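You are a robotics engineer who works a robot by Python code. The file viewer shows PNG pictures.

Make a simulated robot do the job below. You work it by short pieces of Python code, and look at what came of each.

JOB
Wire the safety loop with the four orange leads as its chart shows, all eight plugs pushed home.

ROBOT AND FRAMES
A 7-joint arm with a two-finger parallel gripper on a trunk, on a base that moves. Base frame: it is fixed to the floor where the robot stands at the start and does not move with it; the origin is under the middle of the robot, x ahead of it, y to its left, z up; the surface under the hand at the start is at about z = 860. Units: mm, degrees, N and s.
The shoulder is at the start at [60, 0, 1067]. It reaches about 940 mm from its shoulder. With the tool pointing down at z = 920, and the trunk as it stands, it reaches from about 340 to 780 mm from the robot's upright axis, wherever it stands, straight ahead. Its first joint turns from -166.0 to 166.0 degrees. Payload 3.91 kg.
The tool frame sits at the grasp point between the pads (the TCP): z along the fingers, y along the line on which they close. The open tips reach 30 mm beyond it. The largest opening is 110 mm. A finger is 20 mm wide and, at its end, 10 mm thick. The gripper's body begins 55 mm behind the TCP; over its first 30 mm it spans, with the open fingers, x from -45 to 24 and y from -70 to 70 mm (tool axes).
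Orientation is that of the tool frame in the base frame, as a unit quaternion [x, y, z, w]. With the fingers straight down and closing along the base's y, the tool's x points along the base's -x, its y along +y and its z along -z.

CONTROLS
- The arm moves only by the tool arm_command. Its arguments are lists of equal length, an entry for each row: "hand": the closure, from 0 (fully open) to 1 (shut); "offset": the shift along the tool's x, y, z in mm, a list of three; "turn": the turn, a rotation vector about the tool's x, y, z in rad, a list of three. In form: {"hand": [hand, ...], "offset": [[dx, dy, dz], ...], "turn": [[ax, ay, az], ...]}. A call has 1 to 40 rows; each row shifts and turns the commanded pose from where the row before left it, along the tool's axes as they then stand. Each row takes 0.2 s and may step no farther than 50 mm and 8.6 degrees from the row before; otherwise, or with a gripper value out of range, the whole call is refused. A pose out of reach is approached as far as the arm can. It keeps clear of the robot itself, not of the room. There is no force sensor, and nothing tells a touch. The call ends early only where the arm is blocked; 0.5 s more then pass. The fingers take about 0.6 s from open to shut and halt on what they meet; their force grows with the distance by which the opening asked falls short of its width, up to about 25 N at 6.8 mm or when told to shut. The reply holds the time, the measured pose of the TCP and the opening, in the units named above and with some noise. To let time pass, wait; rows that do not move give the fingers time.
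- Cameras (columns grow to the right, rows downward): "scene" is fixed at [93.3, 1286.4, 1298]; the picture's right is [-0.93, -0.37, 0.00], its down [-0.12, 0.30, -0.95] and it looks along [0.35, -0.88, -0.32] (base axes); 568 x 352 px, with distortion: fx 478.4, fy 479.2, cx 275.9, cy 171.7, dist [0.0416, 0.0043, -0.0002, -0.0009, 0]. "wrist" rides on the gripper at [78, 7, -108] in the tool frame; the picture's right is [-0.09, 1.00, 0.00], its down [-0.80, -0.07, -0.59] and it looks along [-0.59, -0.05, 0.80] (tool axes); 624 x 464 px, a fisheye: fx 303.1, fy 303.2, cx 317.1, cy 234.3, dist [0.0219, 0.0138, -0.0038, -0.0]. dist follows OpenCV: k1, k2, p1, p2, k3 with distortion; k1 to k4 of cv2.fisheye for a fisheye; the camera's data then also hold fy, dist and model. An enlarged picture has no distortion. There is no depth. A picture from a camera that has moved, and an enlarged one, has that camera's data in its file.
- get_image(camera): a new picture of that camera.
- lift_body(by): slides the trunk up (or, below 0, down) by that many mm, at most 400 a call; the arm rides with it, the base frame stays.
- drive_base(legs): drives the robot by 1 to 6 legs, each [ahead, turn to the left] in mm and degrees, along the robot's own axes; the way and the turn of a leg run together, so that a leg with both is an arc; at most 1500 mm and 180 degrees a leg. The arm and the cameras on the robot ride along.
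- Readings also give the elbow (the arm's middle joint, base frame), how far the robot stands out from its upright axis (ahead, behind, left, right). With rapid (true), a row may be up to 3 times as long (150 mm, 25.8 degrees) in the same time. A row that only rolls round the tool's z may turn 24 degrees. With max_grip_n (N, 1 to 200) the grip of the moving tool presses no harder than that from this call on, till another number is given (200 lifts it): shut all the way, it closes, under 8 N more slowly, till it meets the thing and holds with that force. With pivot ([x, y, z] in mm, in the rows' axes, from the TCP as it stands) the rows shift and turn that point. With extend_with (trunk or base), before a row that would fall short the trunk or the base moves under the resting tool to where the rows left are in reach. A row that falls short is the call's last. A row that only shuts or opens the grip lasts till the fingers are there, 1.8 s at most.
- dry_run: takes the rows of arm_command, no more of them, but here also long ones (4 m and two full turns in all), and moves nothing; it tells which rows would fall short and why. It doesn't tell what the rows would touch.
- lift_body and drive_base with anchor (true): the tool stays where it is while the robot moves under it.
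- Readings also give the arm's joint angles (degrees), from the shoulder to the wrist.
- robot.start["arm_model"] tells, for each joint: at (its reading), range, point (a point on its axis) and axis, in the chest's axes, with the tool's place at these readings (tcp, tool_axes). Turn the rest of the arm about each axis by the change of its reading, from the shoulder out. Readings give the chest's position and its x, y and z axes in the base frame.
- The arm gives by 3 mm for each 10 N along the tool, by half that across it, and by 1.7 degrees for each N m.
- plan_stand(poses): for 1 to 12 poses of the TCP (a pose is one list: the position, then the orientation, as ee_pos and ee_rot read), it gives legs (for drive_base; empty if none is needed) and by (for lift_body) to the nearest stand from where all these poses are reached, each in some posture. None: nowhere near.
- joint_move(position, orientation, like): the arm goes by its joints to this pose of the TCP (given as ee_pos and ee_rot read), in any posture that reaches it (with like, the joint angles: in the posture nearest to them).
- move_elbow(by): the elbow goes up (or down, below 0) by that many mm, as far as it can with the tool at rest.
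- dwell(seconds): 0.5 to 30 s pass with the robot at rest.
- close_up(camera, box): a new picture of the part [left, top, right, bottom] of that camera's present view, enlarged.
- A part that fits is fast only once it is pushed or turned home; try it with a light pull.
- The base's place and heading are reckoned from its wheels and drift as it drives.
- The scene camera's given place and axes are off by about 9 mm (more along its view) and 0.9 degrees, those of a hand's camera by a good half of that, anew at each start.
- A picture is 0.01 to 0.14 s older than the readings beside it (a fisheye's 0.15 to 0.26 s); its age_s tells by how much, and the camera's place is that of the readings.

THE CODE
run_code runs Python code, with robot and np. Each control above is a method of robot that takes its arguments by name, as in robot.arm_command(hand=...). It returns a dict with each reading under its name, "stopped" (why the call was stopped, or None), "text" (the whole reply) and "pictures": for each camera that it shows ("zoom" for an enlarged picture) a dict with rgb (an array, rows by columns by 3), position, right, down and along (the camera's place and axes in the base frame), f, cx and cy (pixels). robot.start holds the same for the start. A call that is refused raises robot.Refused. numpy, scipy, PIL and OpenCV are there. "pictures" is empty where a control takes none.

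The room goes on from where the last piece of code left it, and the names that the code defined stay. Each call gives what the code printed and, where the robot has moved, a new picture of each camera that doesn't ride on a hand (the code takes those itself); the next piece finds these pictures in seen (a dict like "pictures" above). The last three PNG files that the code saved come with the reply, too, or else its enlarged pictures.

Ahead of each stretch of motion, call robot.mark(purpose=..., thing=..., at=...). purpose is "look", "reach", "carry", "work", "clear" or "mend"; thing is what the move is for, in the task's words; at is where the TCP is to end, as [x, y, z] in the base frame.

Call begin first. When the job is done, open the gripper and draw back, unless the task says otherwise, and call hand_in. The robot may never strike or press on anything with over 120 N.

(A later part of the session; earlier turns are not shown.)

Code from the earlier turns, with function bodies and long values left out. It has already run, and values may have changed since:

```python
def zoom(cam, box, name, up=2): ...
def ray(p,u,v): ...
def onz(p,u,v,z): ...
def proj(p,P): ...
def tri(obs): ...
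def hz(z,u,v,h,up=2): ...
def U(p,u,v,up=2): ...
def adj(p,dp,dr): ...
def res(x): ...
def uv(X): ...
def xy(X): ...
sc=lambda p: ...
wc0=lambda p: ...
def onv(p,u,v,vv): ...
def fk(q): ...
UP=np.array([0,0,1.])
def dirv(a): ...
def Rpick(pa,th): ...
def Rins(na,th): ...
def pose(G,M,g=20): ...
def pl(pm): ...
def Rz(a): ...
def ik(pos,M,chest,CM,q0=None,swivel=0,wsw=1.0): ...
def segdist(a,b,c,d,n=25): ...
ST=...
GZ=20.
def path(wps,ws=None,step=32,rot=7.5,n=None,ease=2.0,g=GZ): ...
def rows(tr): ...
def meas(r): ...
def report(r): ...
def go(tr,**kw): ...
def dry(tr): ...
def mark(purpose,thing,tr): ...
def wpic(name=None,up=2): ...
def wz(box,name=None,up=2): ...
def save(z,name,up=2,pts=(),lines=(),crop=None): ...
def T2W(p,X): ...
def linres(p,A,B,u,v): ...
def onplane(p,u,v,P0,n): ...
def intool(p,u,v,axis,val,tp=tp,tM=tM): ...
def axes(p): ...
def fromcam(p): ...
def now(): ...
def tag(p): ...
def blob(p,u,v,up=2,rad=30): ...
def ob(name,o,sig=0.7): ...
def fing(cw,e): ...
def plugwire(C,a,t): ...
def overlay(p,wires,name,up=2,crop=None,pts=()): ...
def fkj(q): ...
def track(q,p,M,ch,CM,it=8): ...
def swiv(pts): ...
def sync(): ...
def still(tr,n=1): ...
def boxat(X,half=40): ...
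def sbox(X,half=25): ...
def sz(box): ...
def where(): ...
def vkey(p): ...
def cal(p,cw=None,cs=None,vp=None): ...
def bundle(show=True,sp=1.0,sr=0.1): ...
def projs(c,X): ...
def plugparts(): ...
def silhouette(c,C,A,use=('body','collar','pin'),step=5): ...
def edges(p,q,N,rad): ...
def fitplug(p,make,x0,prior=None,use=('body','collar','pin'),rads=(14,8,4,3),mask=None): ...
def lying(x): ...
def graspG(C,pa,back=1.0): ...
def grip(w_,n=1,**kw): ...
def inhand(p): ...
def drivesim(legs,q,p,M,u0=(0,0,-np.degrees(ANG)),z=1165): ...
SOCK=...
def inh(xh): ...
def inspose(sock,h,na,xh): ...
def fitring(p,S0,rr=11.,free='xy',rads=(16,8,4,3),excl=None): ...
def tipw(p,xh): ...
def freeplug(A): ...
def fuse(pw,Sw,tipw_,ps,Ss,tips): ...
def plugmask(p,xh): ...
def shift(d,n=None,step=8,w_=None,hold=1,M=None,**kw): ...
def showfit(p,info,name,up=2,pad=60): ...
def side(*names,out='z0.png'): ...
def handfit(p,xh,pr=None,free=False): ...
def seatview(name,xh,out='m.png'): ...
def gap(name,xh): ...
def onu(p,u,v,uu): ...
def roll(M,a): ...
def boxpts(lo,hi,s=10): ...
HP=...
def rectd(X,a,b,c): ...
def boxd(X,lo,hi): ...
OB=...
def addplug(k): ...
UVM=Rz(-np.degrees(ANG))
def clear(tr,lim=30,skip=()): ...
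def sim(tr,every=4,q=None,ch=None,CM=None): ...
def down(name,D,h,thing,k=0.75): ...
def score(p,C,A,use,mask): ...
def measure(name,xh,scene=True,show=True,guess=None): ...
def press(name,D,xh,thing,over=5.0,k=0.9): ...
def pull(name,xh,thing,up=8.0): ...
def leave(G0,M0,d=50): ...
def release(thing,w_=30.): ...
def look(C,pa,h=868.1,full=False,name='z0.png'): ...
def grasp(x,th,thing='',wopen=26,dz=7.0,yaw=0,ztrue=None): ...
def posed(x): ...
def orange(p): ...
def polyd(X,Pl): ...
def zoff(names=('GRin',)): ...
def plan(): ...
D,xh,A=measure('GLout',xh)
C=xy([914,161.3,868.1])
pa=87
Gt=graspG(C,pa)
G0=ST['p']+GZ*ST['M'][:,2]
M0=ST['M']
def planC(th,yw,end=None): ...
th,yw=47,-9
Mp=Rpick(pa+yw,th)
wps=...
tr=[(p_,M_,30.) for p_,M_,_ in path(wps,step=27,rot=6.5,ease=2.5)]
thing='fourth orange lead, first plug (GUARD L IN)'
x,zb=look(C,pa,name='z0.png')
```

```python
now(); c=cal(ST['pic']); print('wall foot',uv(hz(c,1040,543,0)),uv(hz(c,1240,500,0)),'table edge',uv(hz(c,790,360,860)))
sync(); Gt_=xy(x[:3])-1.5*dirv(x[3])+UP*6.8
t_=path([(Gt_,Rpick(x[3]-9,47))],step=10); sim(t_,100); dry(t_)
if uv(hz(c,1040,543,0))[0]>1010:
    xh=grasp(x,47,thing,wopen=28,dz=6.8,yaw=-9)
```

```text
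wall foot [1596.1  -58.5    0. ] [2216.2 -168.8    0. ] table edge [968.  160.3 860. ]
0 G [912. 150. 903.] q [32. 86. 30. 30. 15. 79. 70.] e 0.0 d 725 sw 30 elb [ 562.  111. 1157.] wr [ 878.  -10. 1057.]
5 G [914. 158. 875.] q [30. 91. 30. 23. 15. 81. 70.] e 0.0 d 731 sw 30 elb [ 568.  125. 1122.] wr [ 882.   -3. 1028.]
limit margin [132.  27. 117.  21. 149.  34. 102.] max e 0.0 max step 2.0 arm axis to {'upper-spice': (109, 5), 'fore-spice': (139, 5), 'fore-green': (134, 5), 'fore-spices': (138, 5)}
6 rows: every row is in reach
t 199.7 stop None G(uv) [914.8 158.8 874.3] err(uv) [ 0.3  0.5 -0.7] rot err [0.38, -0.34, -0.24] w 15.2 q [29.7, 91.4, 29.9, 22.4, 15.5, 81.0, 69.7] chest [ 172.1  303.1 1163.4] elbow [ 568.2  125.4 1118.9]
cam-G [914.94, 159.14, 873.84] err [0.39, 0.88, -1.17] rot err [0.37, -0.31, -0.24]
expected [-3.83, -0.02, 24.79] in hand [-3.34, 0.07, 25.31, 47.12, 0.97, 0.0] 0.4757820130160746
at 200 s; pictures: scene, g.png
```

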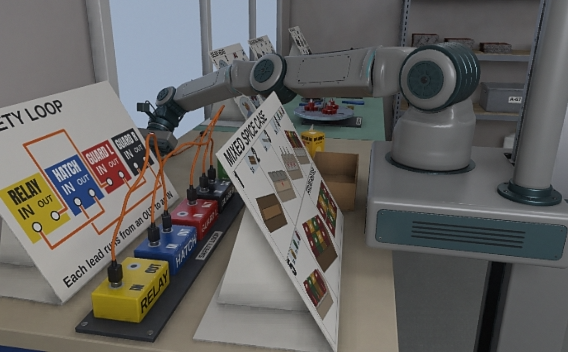

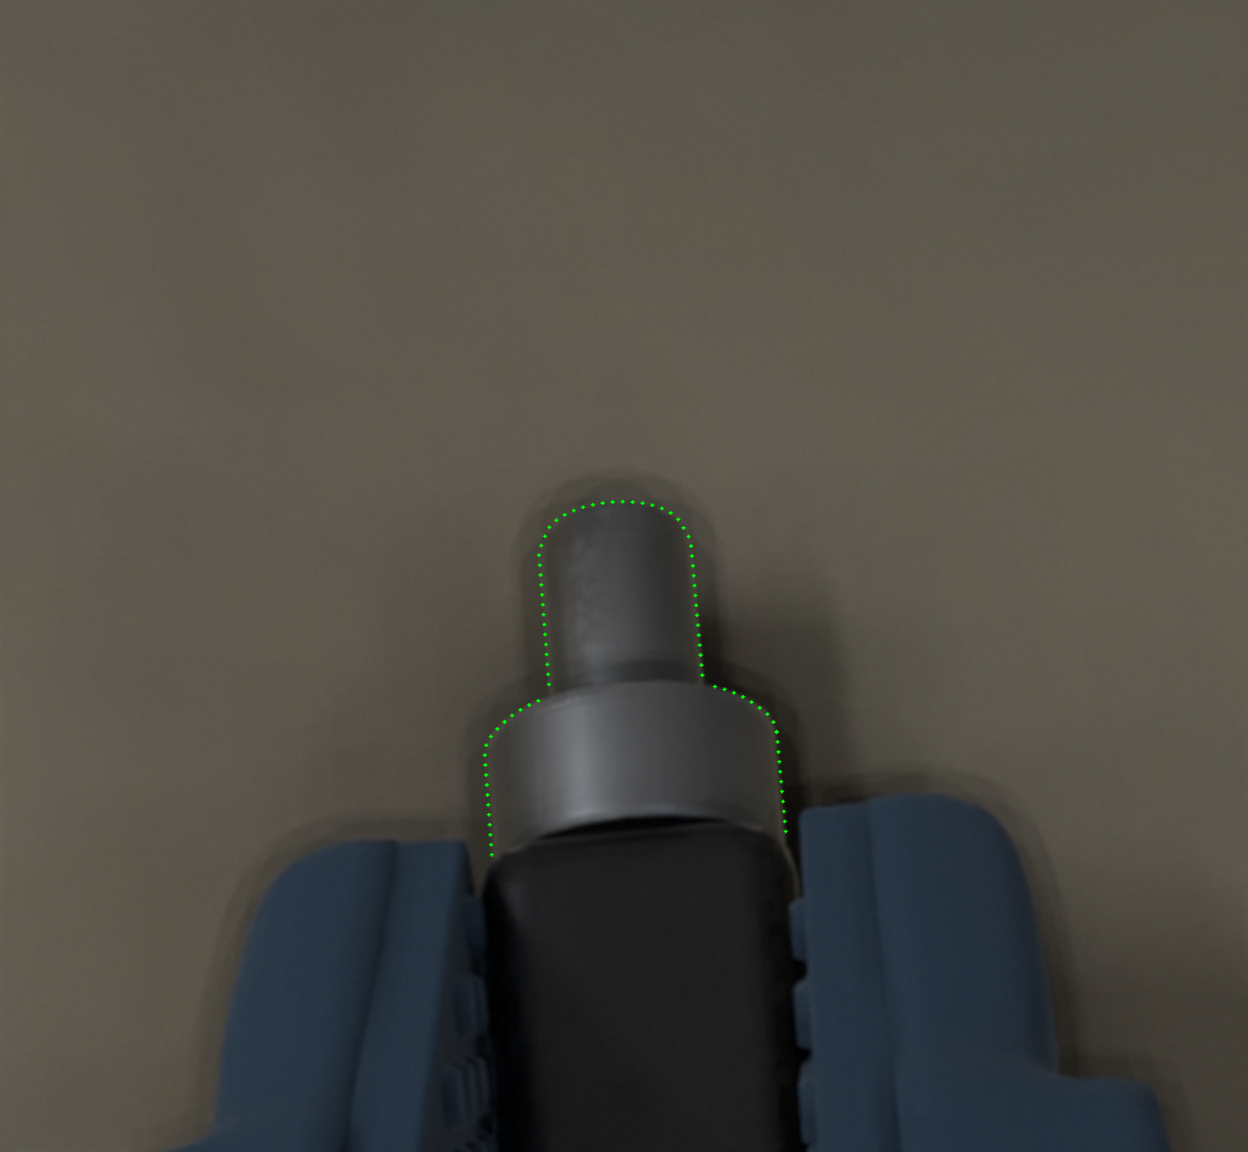

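```python
xh[1]=0.05; xh[4]=0
def minclear(G,M,w_=26.,obs=('loop','green','spices','boxes','pGRout','pGRin')):
    p=G-GZ*M[:,2]; best=(1e9,'')
    for pn,X in HP.items():
        Y=(p+X@M.T)@UVM.T
        for on in obs:
            d=OB[on](Y).min()
            if d<best[0]: best=(d,pn+'-'+on)
    return best
for pa_ in (-80,-70,-60):
    print('pa',pa_,' v:',list(range(40,181,20)))
    for u_ in range(780,901,20):
        print(u_,[int(minclear(xy([u_,v_,875]),Rpick(pa_,48))[0]) for v_ in range(40,181,20)])
def tail(tr,L0=400,t0=(894,-272)):
    t=np.array(t0,float); out=[]
    P_=np.array([uv(p+GZ*M[:,2]) for p,M,_ in tr]); pit=np.array([np.degrees(np.arcsin(np.clip(-(M@inh(xh)[1])[2,0],-1,1))) for p,M,_ in tr])
    for i in range(len(P_)-1):
        for a in np.linspace(0,1,8,endpoint=False):
            h=P_[i]+(P_[i+1]-P_[i])*a; f=np.clip(pit[i]/90,0,1)
            L=np.sqrt(((1-f)*435+f*L0)**2-(h[2]-868+70*f)**2); d=h[:2]-t; n_=np.linalg.norm(d)
            if n_>L: t=t+d/n_*(n_-L); az=np.degrees(np.arctan2(-d[1],-d[0]))
    return t.round(0),round(az)
sync(); G0=ST['p']+GZ*ST['M'][:,2]; M0=ST['M']; n=59
Gi,Mi=inspose(SOCK['GLin'],15,n,xh); print(uv(Gi))
wps=[(G0+xy([-6,0,40]),M0),(xy([820,175,965]),Rpick(82,12)),(xy([765,255,985]),Rins(88,62)),(xy([752,370,980]),Rins(80,49)),(Gi+xy([24,-10,10]),Rins(n+6,47)),(Gi,Mi)]
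tr=path(wps,step=26); print(len(tr)); sim(tr,4); clear(tr,30); print([tail(tr,L) for L in (370,400,430)])
```

```text
pa -80  v: [40, 60, 80, 100, 120, 140, 160, 180]
780 [0, 0, 1, 3, 7, 2, 0, 0]
800 [17, 17, 17, 15, 13, 1, 0, 0]
820 [21, 7, 1, 0, 0, 0, 0, 0]
840 [9, 0, 0, 0, 0, 0, 0, 0]
860 [2, 0, 0, 0, 0, 0, 0, 0]
880 [0, 1, 1, 1, 0, 0, 0, 0]
900 [1, 0, 0, 0, 0, 0, 1, 0]
pa -70  v: [40, 60, 80, 100, 120, 140, 160, 180]
780 [0, 0, 0, 0, 0, 2, 0, 0]
800 [0, 0, 1, 7, 11, 0, 0, 0]
820 [20, 20, 20, 23, 15, 0, 0, 0]
840 [30, 18, 10, 6, 1, 0, 0, 0]
860 [19, 3, 0, 0, 0, 0, 0, 0]
880 [10, 0, 0, 0, 1, 0, 0, 0]
900 [4, 1, 0, 0, 0, 0, 0, 0]
pa -60  v: [40, 60, 80, 100, 120, 140, 160, 180]
780 [0, 0, 0, 0, 0, 0, 0, 0]
800 [0, 0, 0, 0, 0, 7, 0, 0]
820 [5, 5, 5, 6, 11, 2, 1, 0]
840 [25, 25, 25, 26, 17, 1, 0, 0]
860 [43, 30, 18, 14, 7, 1, 0, 0]
880 [32, 16, 6, 2, 1, 0, 0, 0]
900 [22, 9, 3, 2, 1, 0, 0, 0]
[688.2 441.3 955.5]
26
0 G [915. 159. 881.] q [31. 90. 30. 26. 16. 80. 70.] e 0.0 d 729 sw 31 elb [ 566.  120. 1133.] wr [ 881.   -3. 1033.]
4 G [882. 164. 940.] q [35. 70. 27. 55. 13. 67. 71.] e 0.0 d 683 sw 26 elb [ 542.  101. 1259.] wr [ 855.   26. 1116.]
8 G [814. 177. 967.] q [22. 49. 13. 83. -2. 50. 84.] e 0.0 d 599 sw 10 elb [ 520.  187. 1386.] wr [ 810.  146. 1190.]
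12 G [777. 224. 982.] q [ -3.  41.  -4.  95. -22.  46. 108.] e 0.0 d 549 sw -3 elb [ 512.  309. 1423.] wr [ 780.  295. 1196.]
16 G [760. 294. 984.] q [-22.  45. -12.  95. -32.  55. 127.] e 0.0 d 547 sw -8 elb [ 509.  400. 1408.] wr [ 766.  422. 1169.]
20 G [748. 382. 979.] q [-31.  52. -11.  84. -26.  71. 138.] e 0.0 d 593 sw -9 elb [ 516.  456. 1368.] wr [ 779.  529. 1147.]
24 G [694. 439. 958.] q [-34.  56. -10.  81. -15.  80. 152.] e 0.0 d 604 sw -8 elb [ 516.  479. 1348.] wr [ 770.  573. 1123.]
25 G [688. 441. 956.] q [-34.  55. -10.  82. -14.  80. 153.] e 0.0 d 601 sw -8 elb [ 515.  480. 1348.] wr [ 767.  573. 1120.]
limit margin [129.  28. 117.  24. 132.  35.  19.] max e 0.0 max step 9.0 arm axis to {'upper-spice': (115, 0), 'fore-loop': (132, 22), 'fore-spice': (144, 0), 'fore-green': (142, 0), 'fore-spices': (145, 0)}
clearance {'body-loop': (28, 11), 'body-arch1': (-1, 24), 'body-arch2': (-1, 25), 'flange-arch1': (12, 25), 'wrist-arch1': (28, 25), 'fing-table': (7, 0), 'fing-pHout': (29, 25), 'fing-arch1': (17, 25), 'fing-arch2': (26, 25), 'fing-pGLout': (26, 24)}
[(array([804., 127.]), -70), (array([811.,  94.]), -71), (array([818.,  63.]), -71)]
at 200 s; pictures: none, as the robot has not moved
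```

```python
wps=[(G0+xy([-6,0,40]),M0),(xy([824,177,965]),Rpick(82,12)),(xy([768,258,982]),Rins(88,62)),(xy([752,372,978]),Rins(80,49)),(Gi+xy([24,-10,10]),Rins(n+6,47)),(Gi,Mi)]
tr=path(wps,step=23,rot=6.5,ease=3.5); print(len(tr)); clear(tr,25); print([tail(tr,L) for L in (370,400,430)])
mark('carry',thing,tr); go(still(tr,2)); where()
D,xh,A=measure('GLin',xh,guess=np.zeros(3)); zoom('scene',[70,60,290,280],'z1.png'); wpic('w.png',2);
```

```text
27
clearance {'body-loop': (23, 12), 'body-arch1': (-2, 25), 'body-arch2': (-2, 25), 'flange-arch1': (12, 26), 'fing-table': (4, 0), 'fing-arch1': (17, 26)}
[(array([805., 127.]), -70), (array([812.,  95.]), -70), (array([819.,  63.]), -71)]
t 205.6 stop None G(uv) [688.2 441.9 956.7] err(uv) [-0.1  0.7  1.1] rot err [-0.29, 0.03, 0.27] w 15.2 q [-33.4, 55.4, -9.0, 82.1, -15.6, 80.2, 153.7] chest [ 172.2  303.3 1163.7] elbow [ 514.1  475.6 1351.2]
cam-G [686.95, 439.56, 956.45] err [-1.26, -1.69, 0.89] rot err [-0.2, 0.06, 0.23]
hand [-3.29, 0.02, 25.37, 47.12, 0.37, 0.0] axis [-0.4, -0.0] D wrist [-1.78, -2.03, 15.88] by size [-2.14, -2.55, 15.47] rms 0.50 0.26
fused [-2.53, -3.12, 15.14] t0 -1.5 t -0.8 res 0.7 rms 0.30
at 206 s; pictures: scene, m.png, z1.png, w.png
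```

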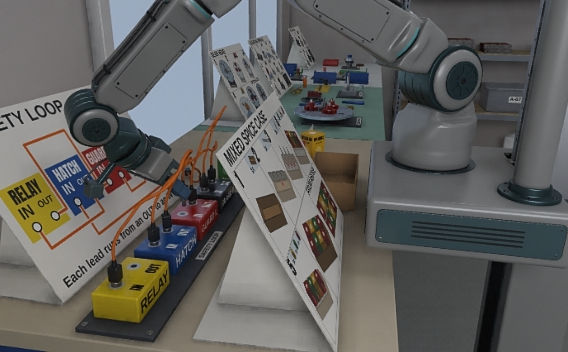

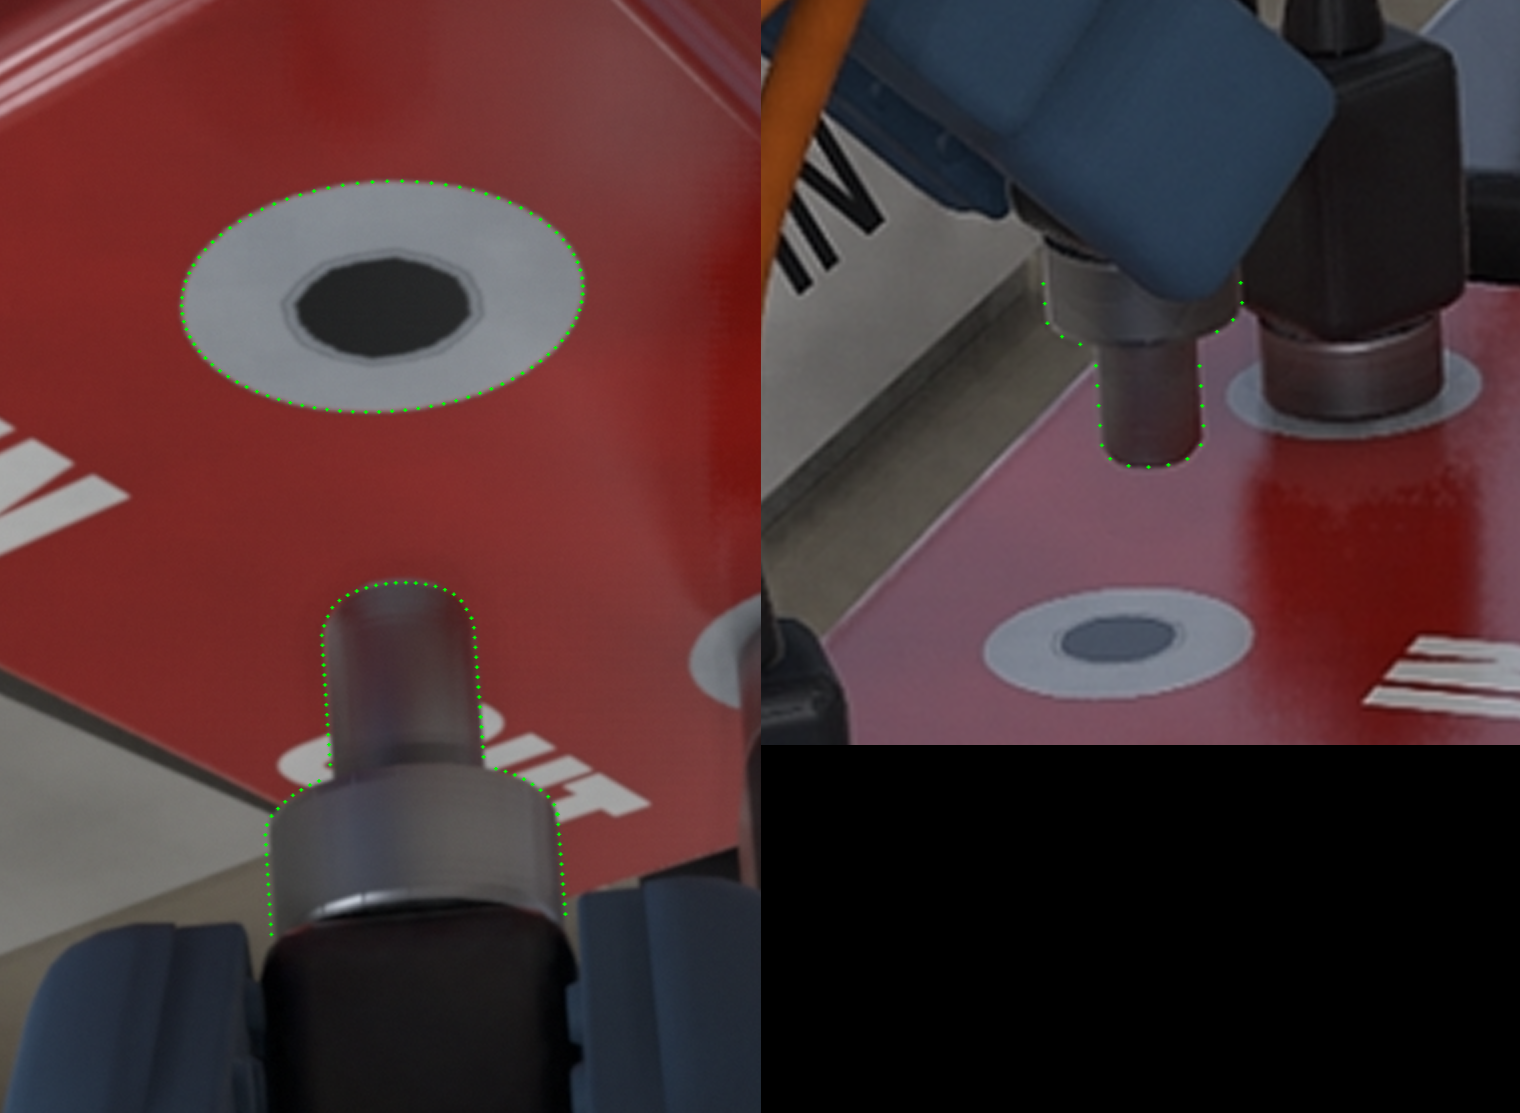

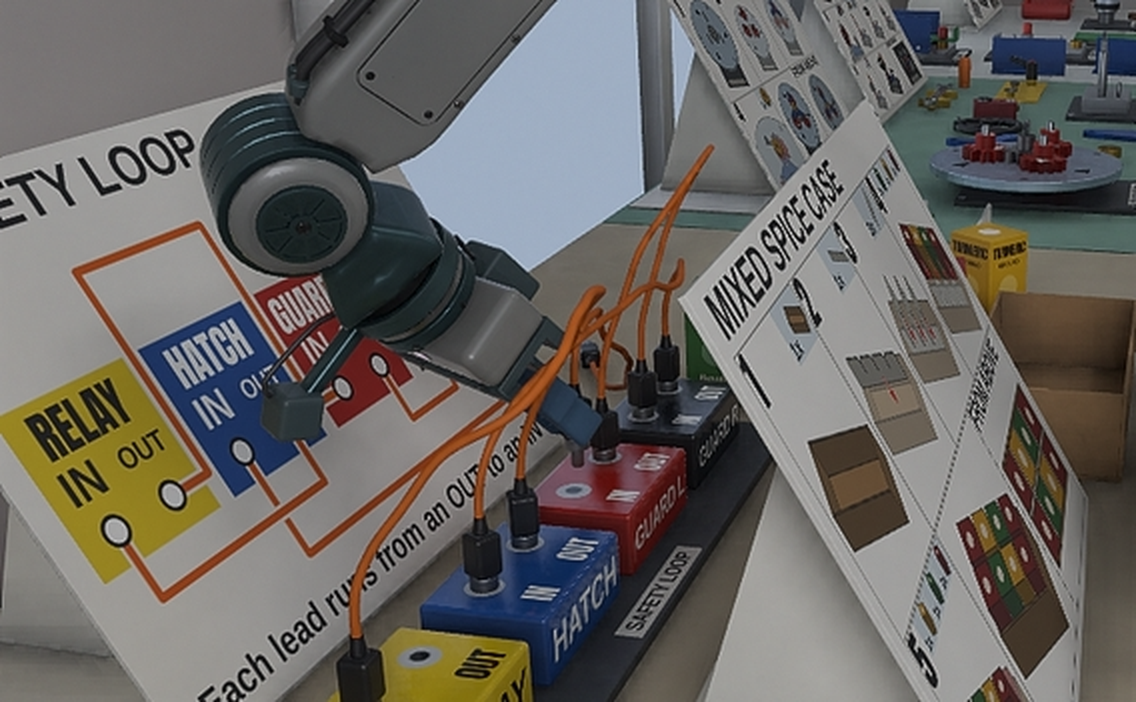

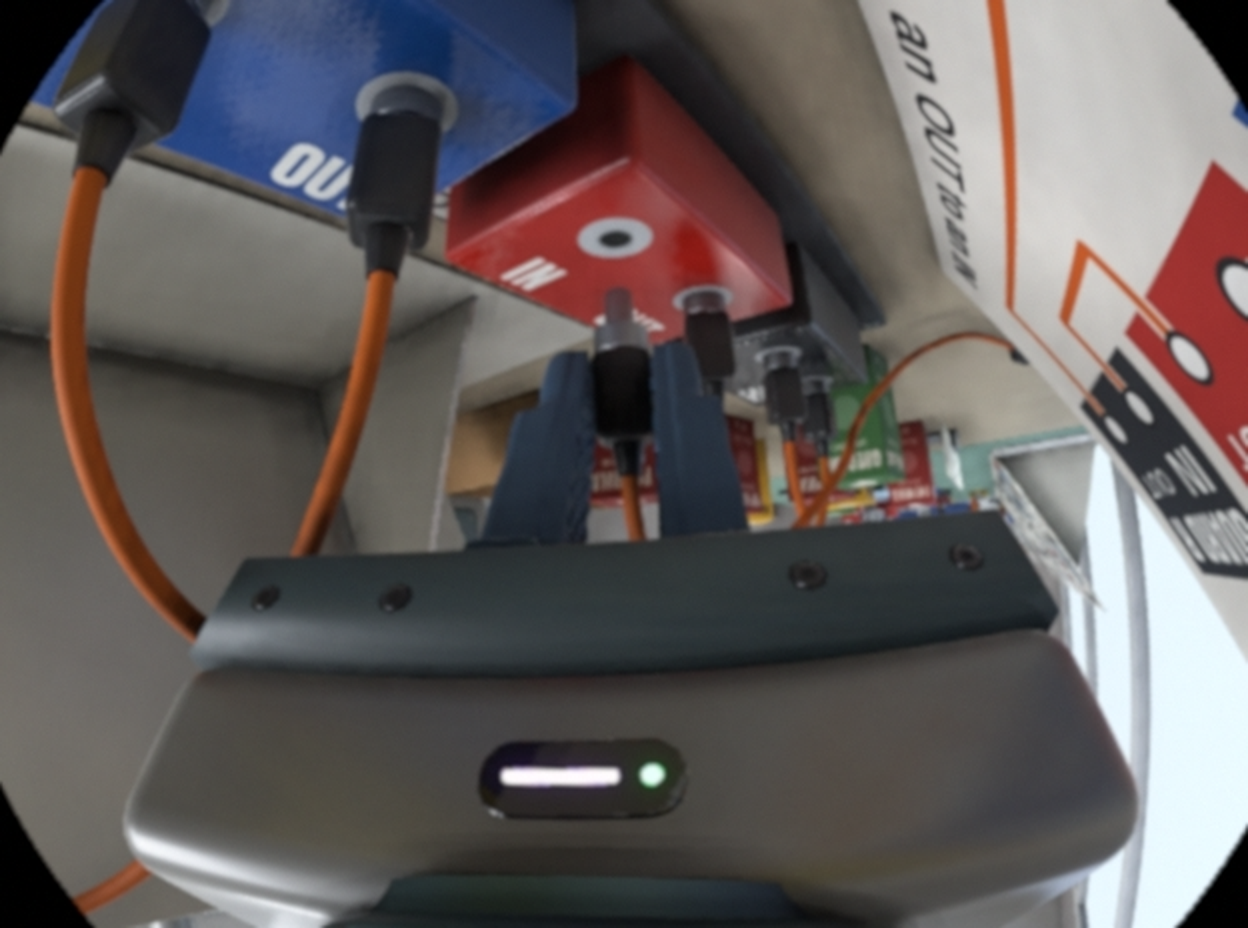

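```python
p=zoom('scene',[70,60,290,280],'z1.png'); print('tail',uv(hz(cal(p),590,353,868.1)))
down('GLin',D,2.5,thing,k=.9)
D,xh,A=measure('GLin',xh); zoom('scene',[100,140,230,270],'z1.png');
```

```text
tail [809.9  92.7 868.1]
t 207.0 stop None G(uv) [691.6 444.7 942.3] err(uv) [ 2.4  2.3 -1.5] rot err [-0.03, -0.07, 0.21] w 15.2 q [-33.4, 57.3, -8.9, 80.6, -15.3, 79.8, 153.9] chest [ 172.2  303.4 1163.7] elbow [ 520.8  480.8 1337.9]
cam-G [689.94, 443.94, 942.13] err [0.7, 1.62, -1.71] rot err [-0.18, -0.06, -0.01]
hand [-3.25, -0.05, 25.41, 47.12, 0.12, 0.0] axis [-0.1, -0.3] D wrist [0.06, -0.38, 1.51] by size [0.77, 0.69, 2.21] rms 0.51 0.35
fused [0.34, 0.02, 1.77] t0 0.2 t 0.3 res 0.3 rms 0.22
at 207 s; pictures: scene, m.png, z1.png
```

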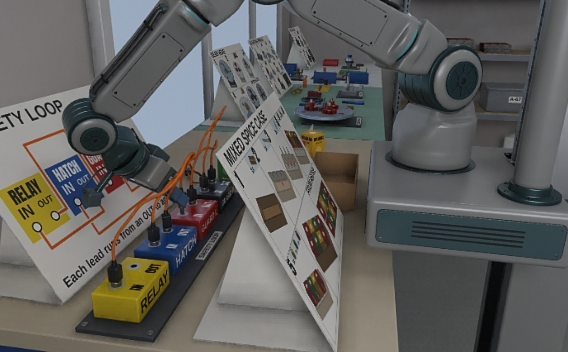

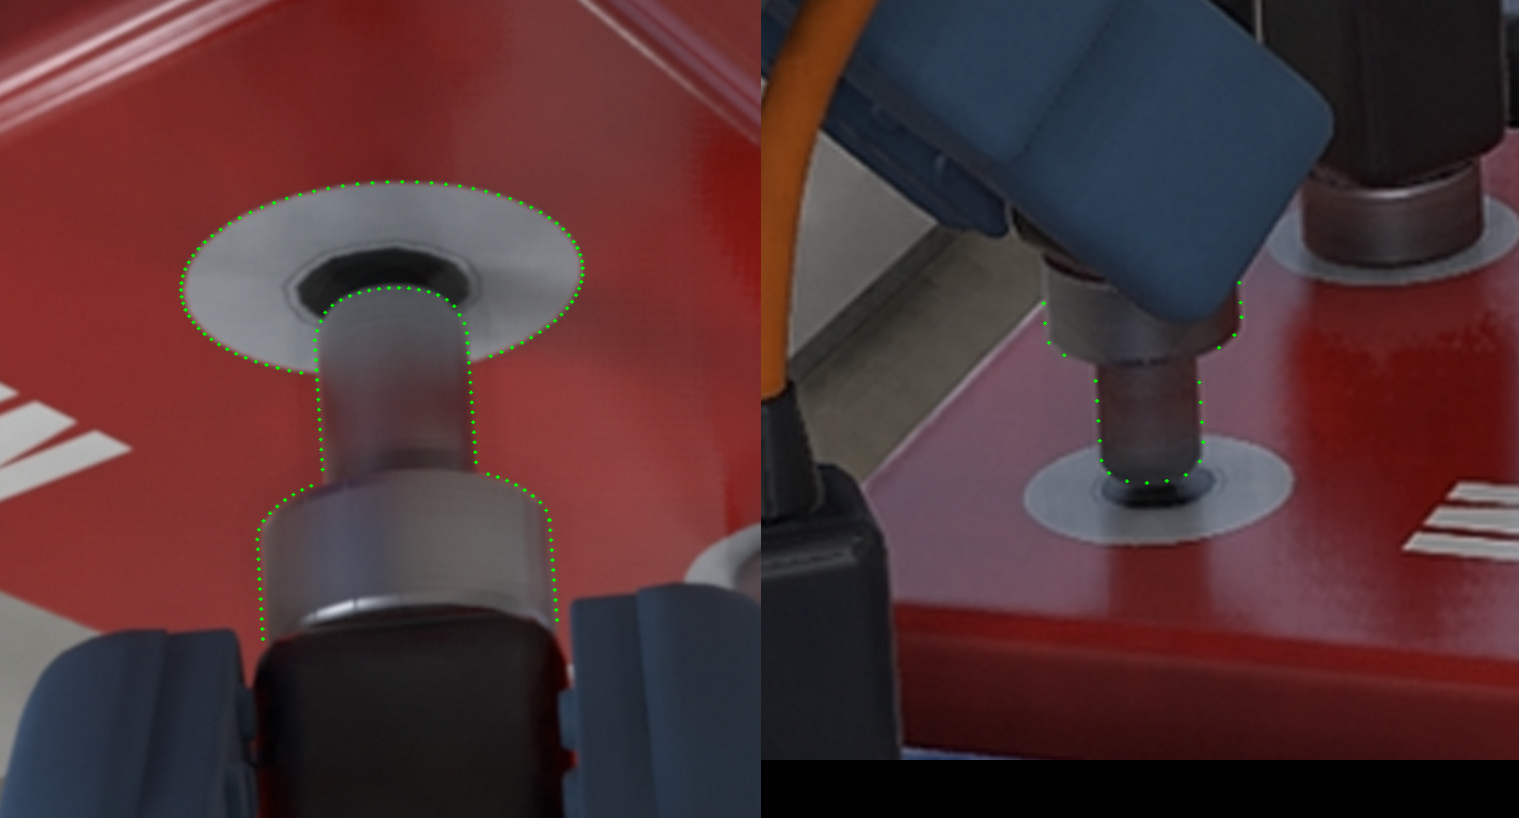

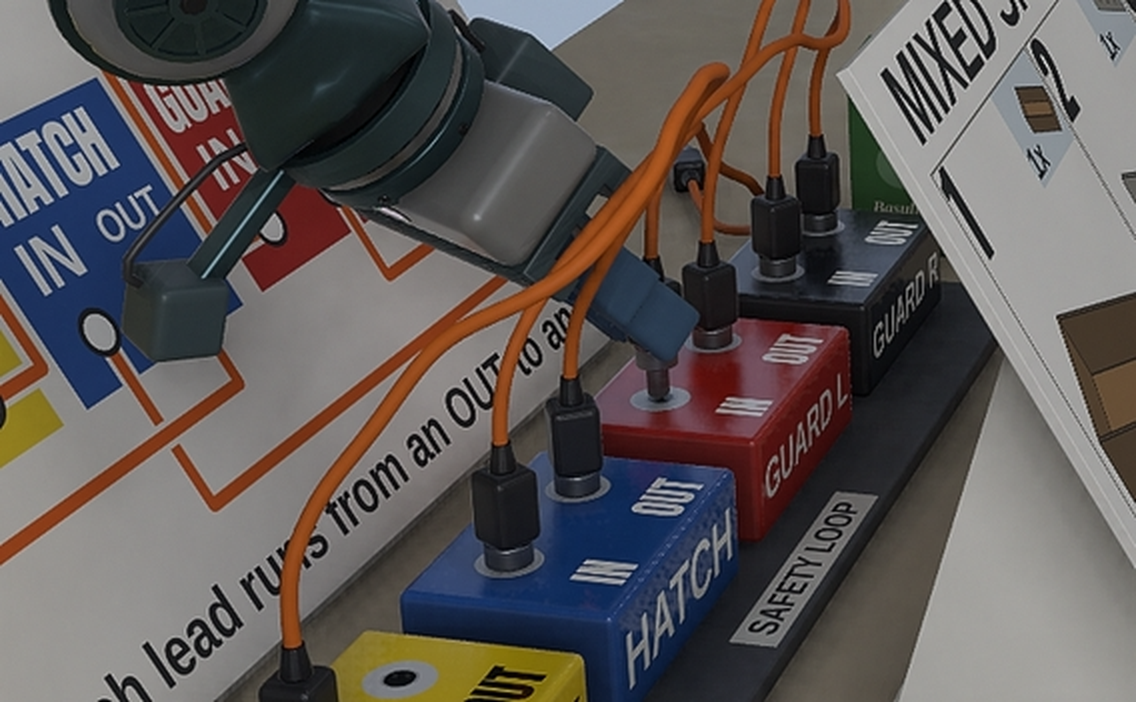

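```python
r_=press('GLin',D,xh,thing,k=.8); zoom('scene',[100,140,230,270],'z1.png');
```

```text
t 208.9 stop None G(uv) [690.3 444.5 928.6] err(uv) [0.7 0.6 4.9] rot err [-0.04, 0.21, -0.09] w 15.2 q [-33.5, 59.0, -9.0, 79.9, -15.1, 79.2, 154.1] chest [ 170.6  302.9 1164.3] elbow [ 526.2  483.4 1326.7]
cam-G [689.18, 443.34, 929.07] err [-0.46, -0.52, 5.43] rot err [-0.25, 0.09, -0.04]
at 209 s; pictures: scene, m.png, z1.png
```

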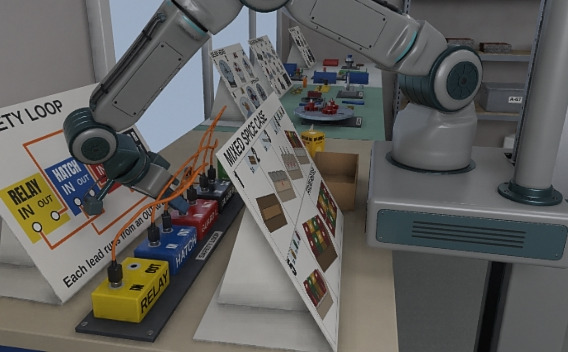

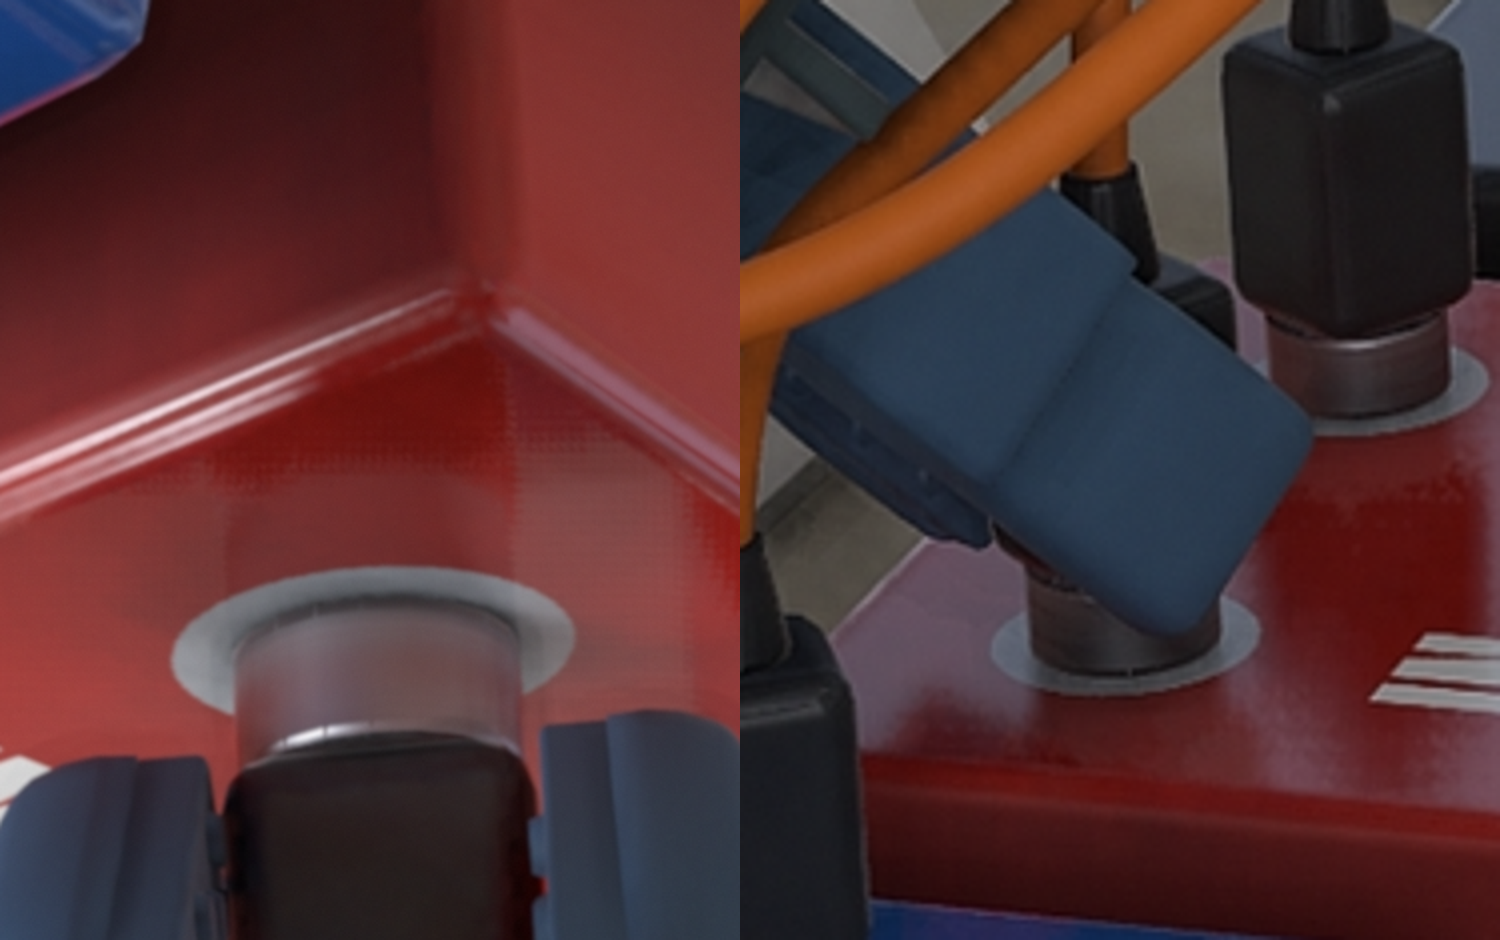

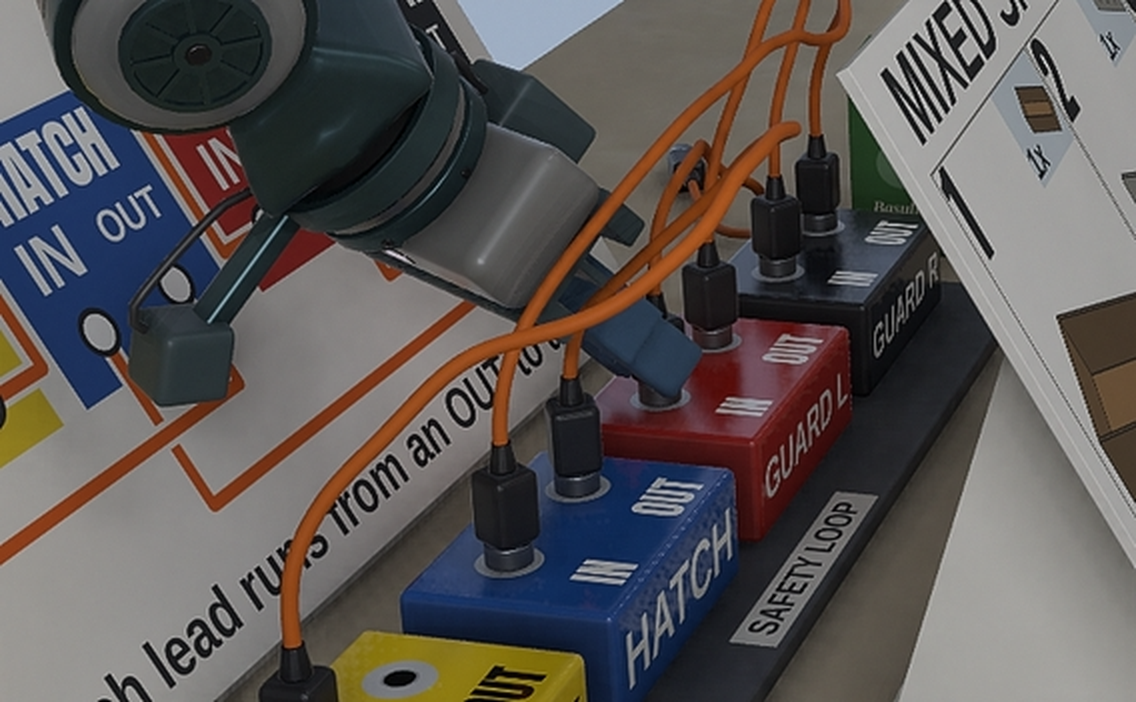

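```python
r_=pull('GLin',xh,thing,8.0); addplug('GLin')
ps=zoom('scene',[180,158,208,186],'z2.png')
```

```text
t 210.0 stop None G(uv) [691.6 443.2 931. ] err(uv) [ 1.9 -0.8 -0.5] rot err [0.34, -0.02, -0.06] w 15.2 q [-33.4, 58.3, -9.0, 80.7, -15.0, 78.5, 154.1] chest [ 171.8  302.9 1165. ] elbow [ 522.5  483.3 1331.9]
cam-G [689.6, 443.19, 930.94] err [-0.08, -0.8, -0.58] rot err [0.3, -0.04, 0.01]
at 210 s; pictures: scene, m.png, z2.png
```

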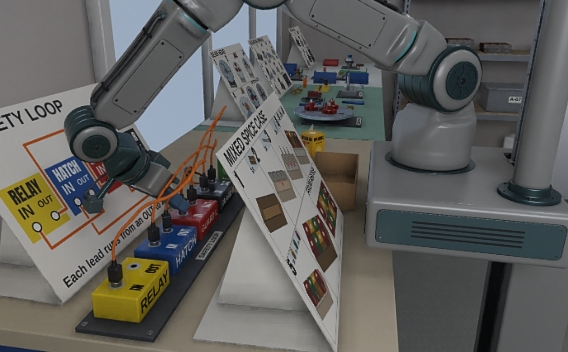

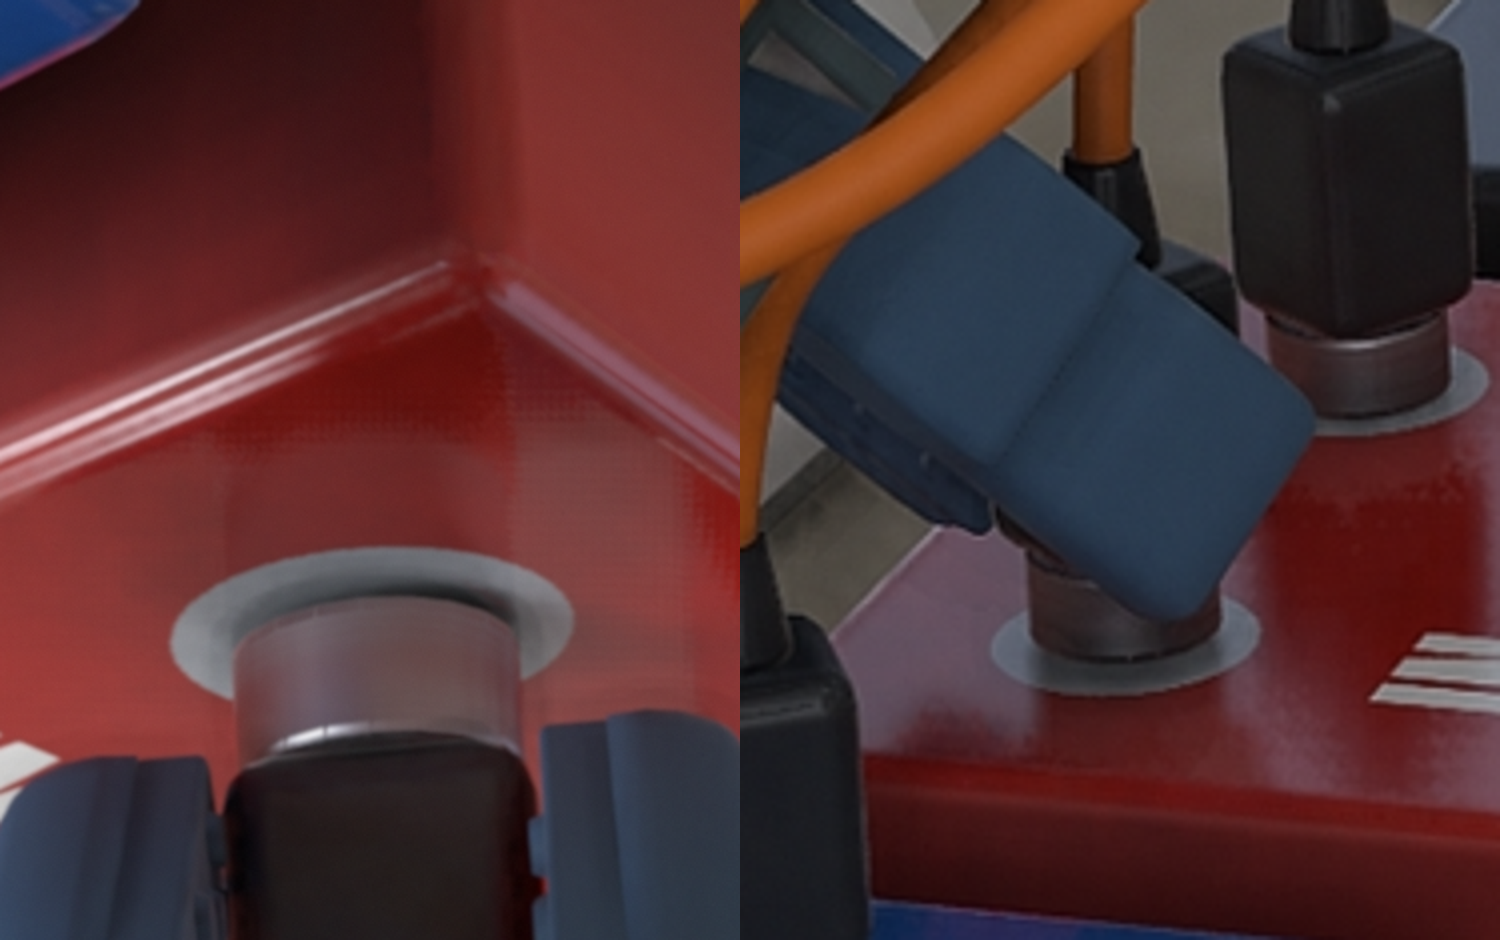

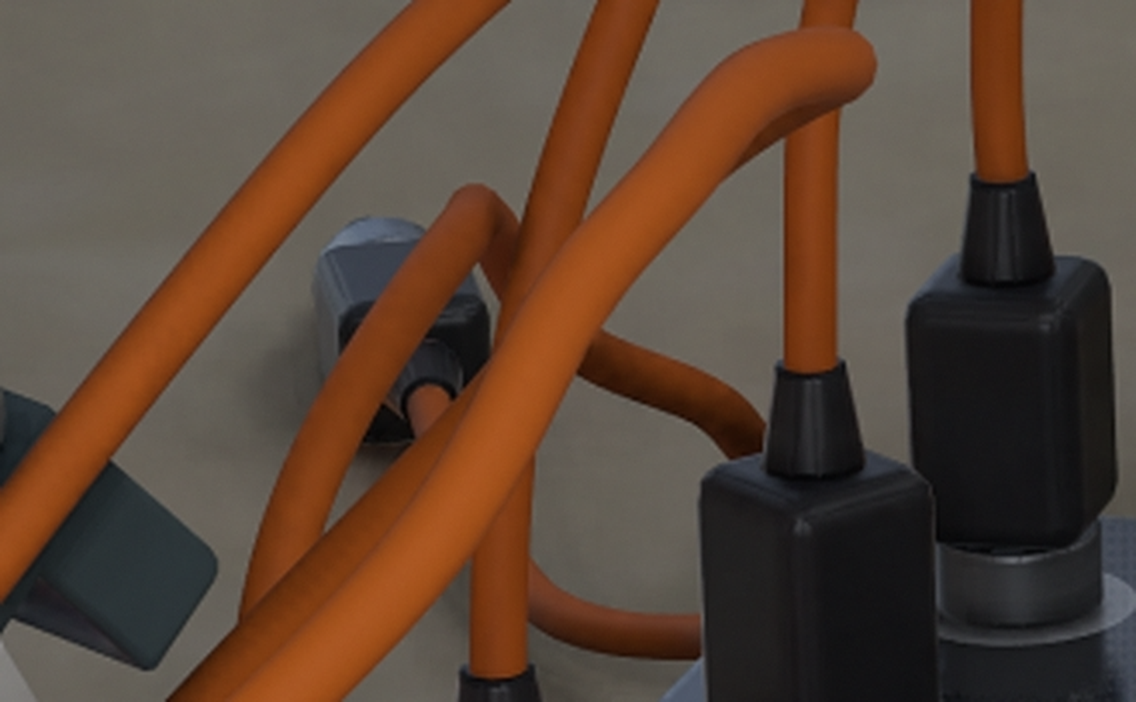

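```python
sync(); d_=UP*13.5
robot.mark(purpose='mend',thing=thing,at=[float(a) for a in ST['p']+d_]); shift(d_,step=5,hold=2); where()
D,xh,A=measure('GLin',xh)
```

```text
t 211.5 stop None G(uv) [689.7 442.5 946.1] err(uv) [ 0.1 -0.6  1.6] rot err [-0.17, -0.02, 0.06] w 15.2 q [-33.7, 56.8, -9.3, 81.0, -15.1, 79.9, 153.7] chest [ 171.3  302.7 1165.1] elbow [ 519.   482.  1340.8]
cam-G [689.87, 444.36, 944.9] err [0.26, 1.25, 0.4] rot err [-0.34, -0.03, -0.02]
hand [-3.29, 0.03, 25.37, 47.12, 0.28, 0.0] axis [-0.2, -0.3] D wrist [-1.37, -1.93, 4.35] by size [-0.02, 0.3, 5.84] rms 0.26 0.61
fused [-0.32, -0.41, 5.32] t0 1.8 t 1.2 res 1.0 rms 0.28
at 212 s; pictures: scene, m.png
```

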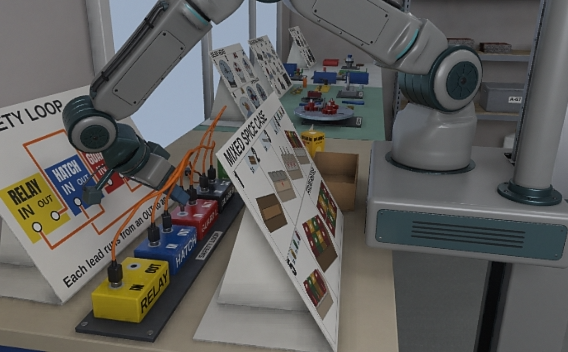

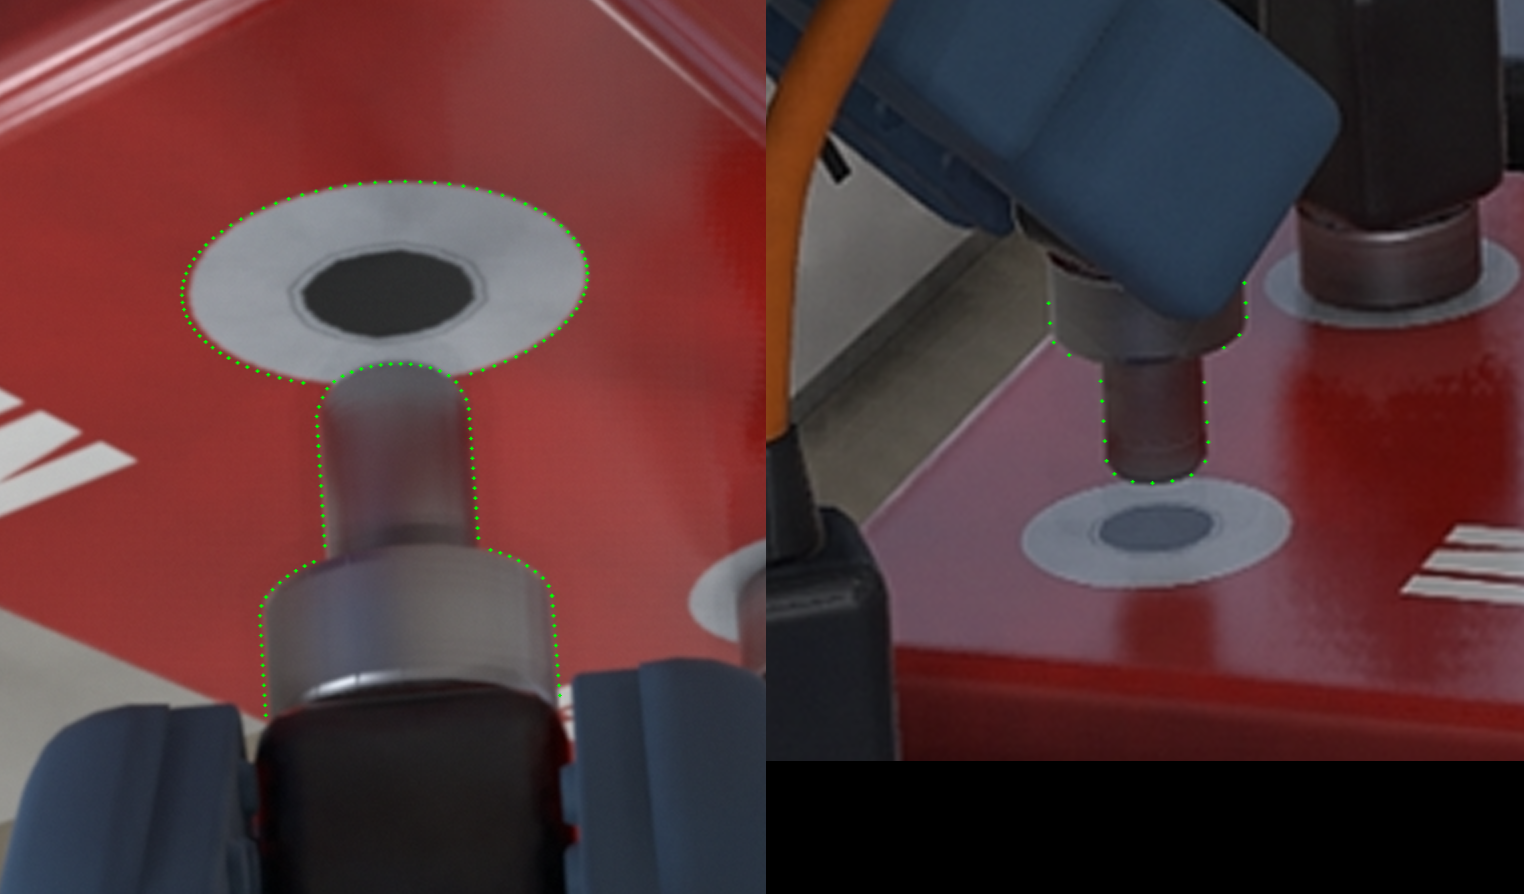

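```python
r_=press('GLin',D,xh,thing,over=6.0,k=.6)
```

```text
t 213.4 stop None G(uv) [690.9 443.5 929.4] err(uv) [ 0.9 -1.   7.4] rot err [-0.44, 0.37, -0.06] w 15.2 q [-33.8, 59.3, -9.5, 79.6, -14.9, 79.4, 153.9] chest [ 170.3  303.4 1163.5] elbow [ 526.9  485.  1326.4]
cam-G [689.63, 443.31, 928.23] err [-0.38, -1.2, 6.32] rot err [-0.4, 0.2, -0.02]
at 213 s; pictures: scene, m.png
```

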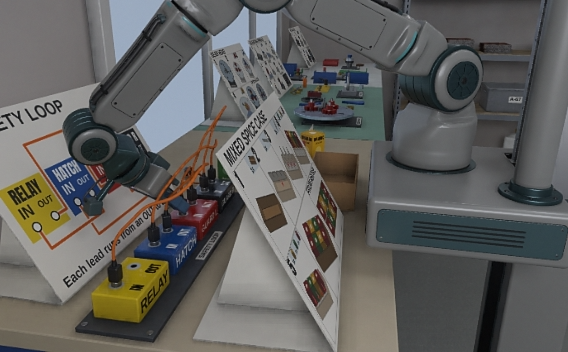

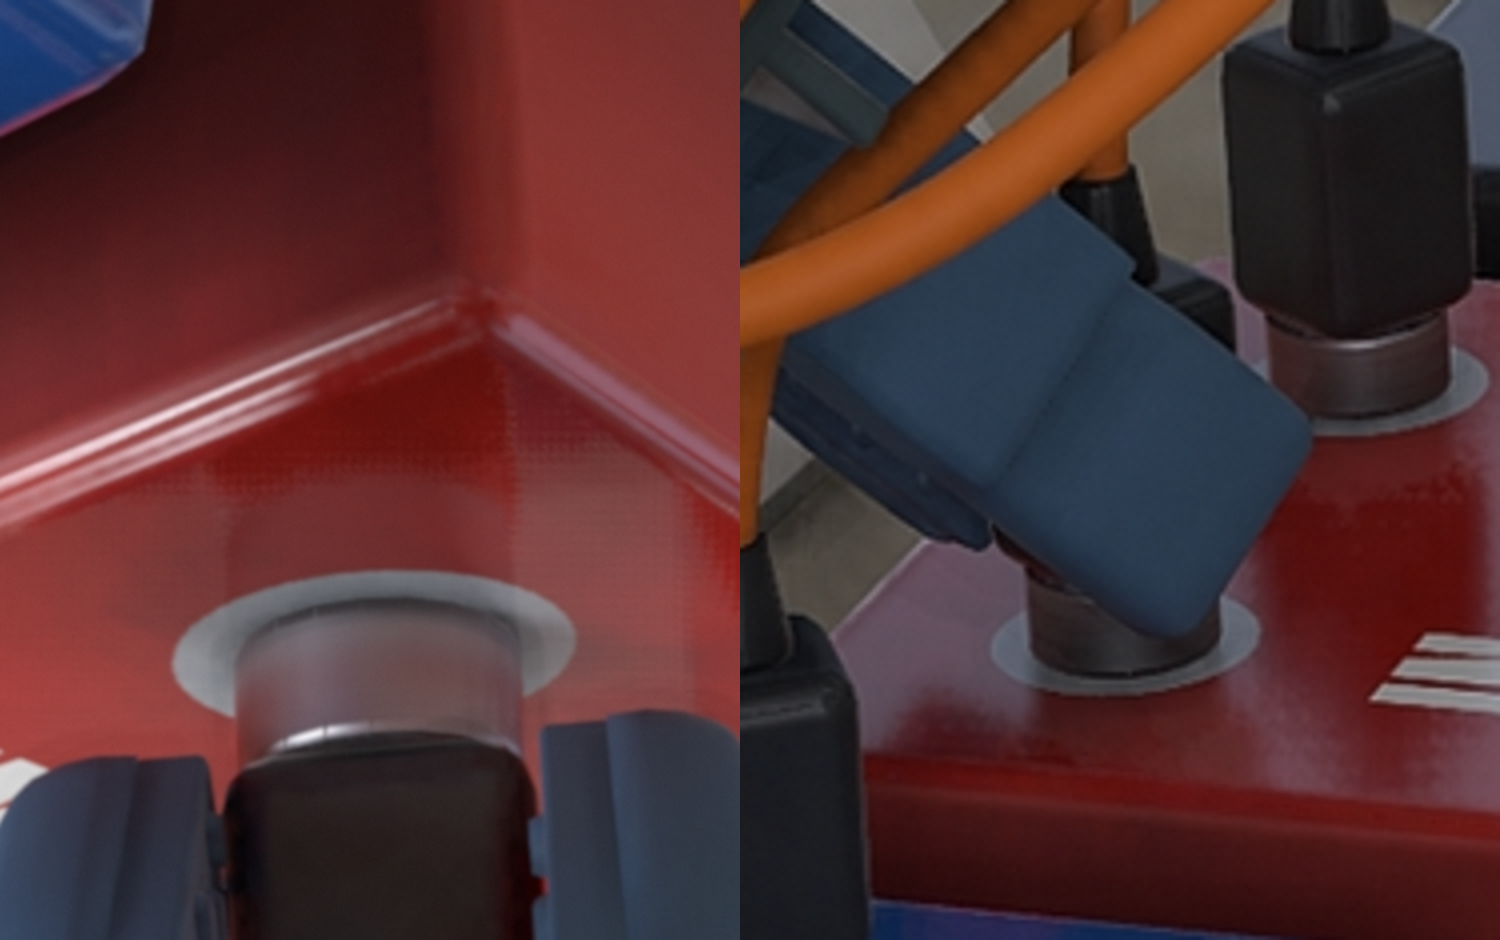

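```python
r_=pull('GLin',xh,thing,9.7)
```

```text
t 214.5 stop None G(uv) [689.8 443.  930.5] err(uv) [-0.2 -1.7 -0.9] rot err [0.42, -0.04, -0.03] w 15.1 q [-33.7, 58.4, -9.5, 80.7, -14.7, 78.5, 153.8] chest [ 172.   303.7 1163.9] elbow [ 520.6  483.9 1332.7]
cam-G [690.07, 443.19, 930.4] err [0.01, -1.5, -1.04] rot err [0.36, 0.04, 0.05]
at 215 s; pictures: scene, m.png
```

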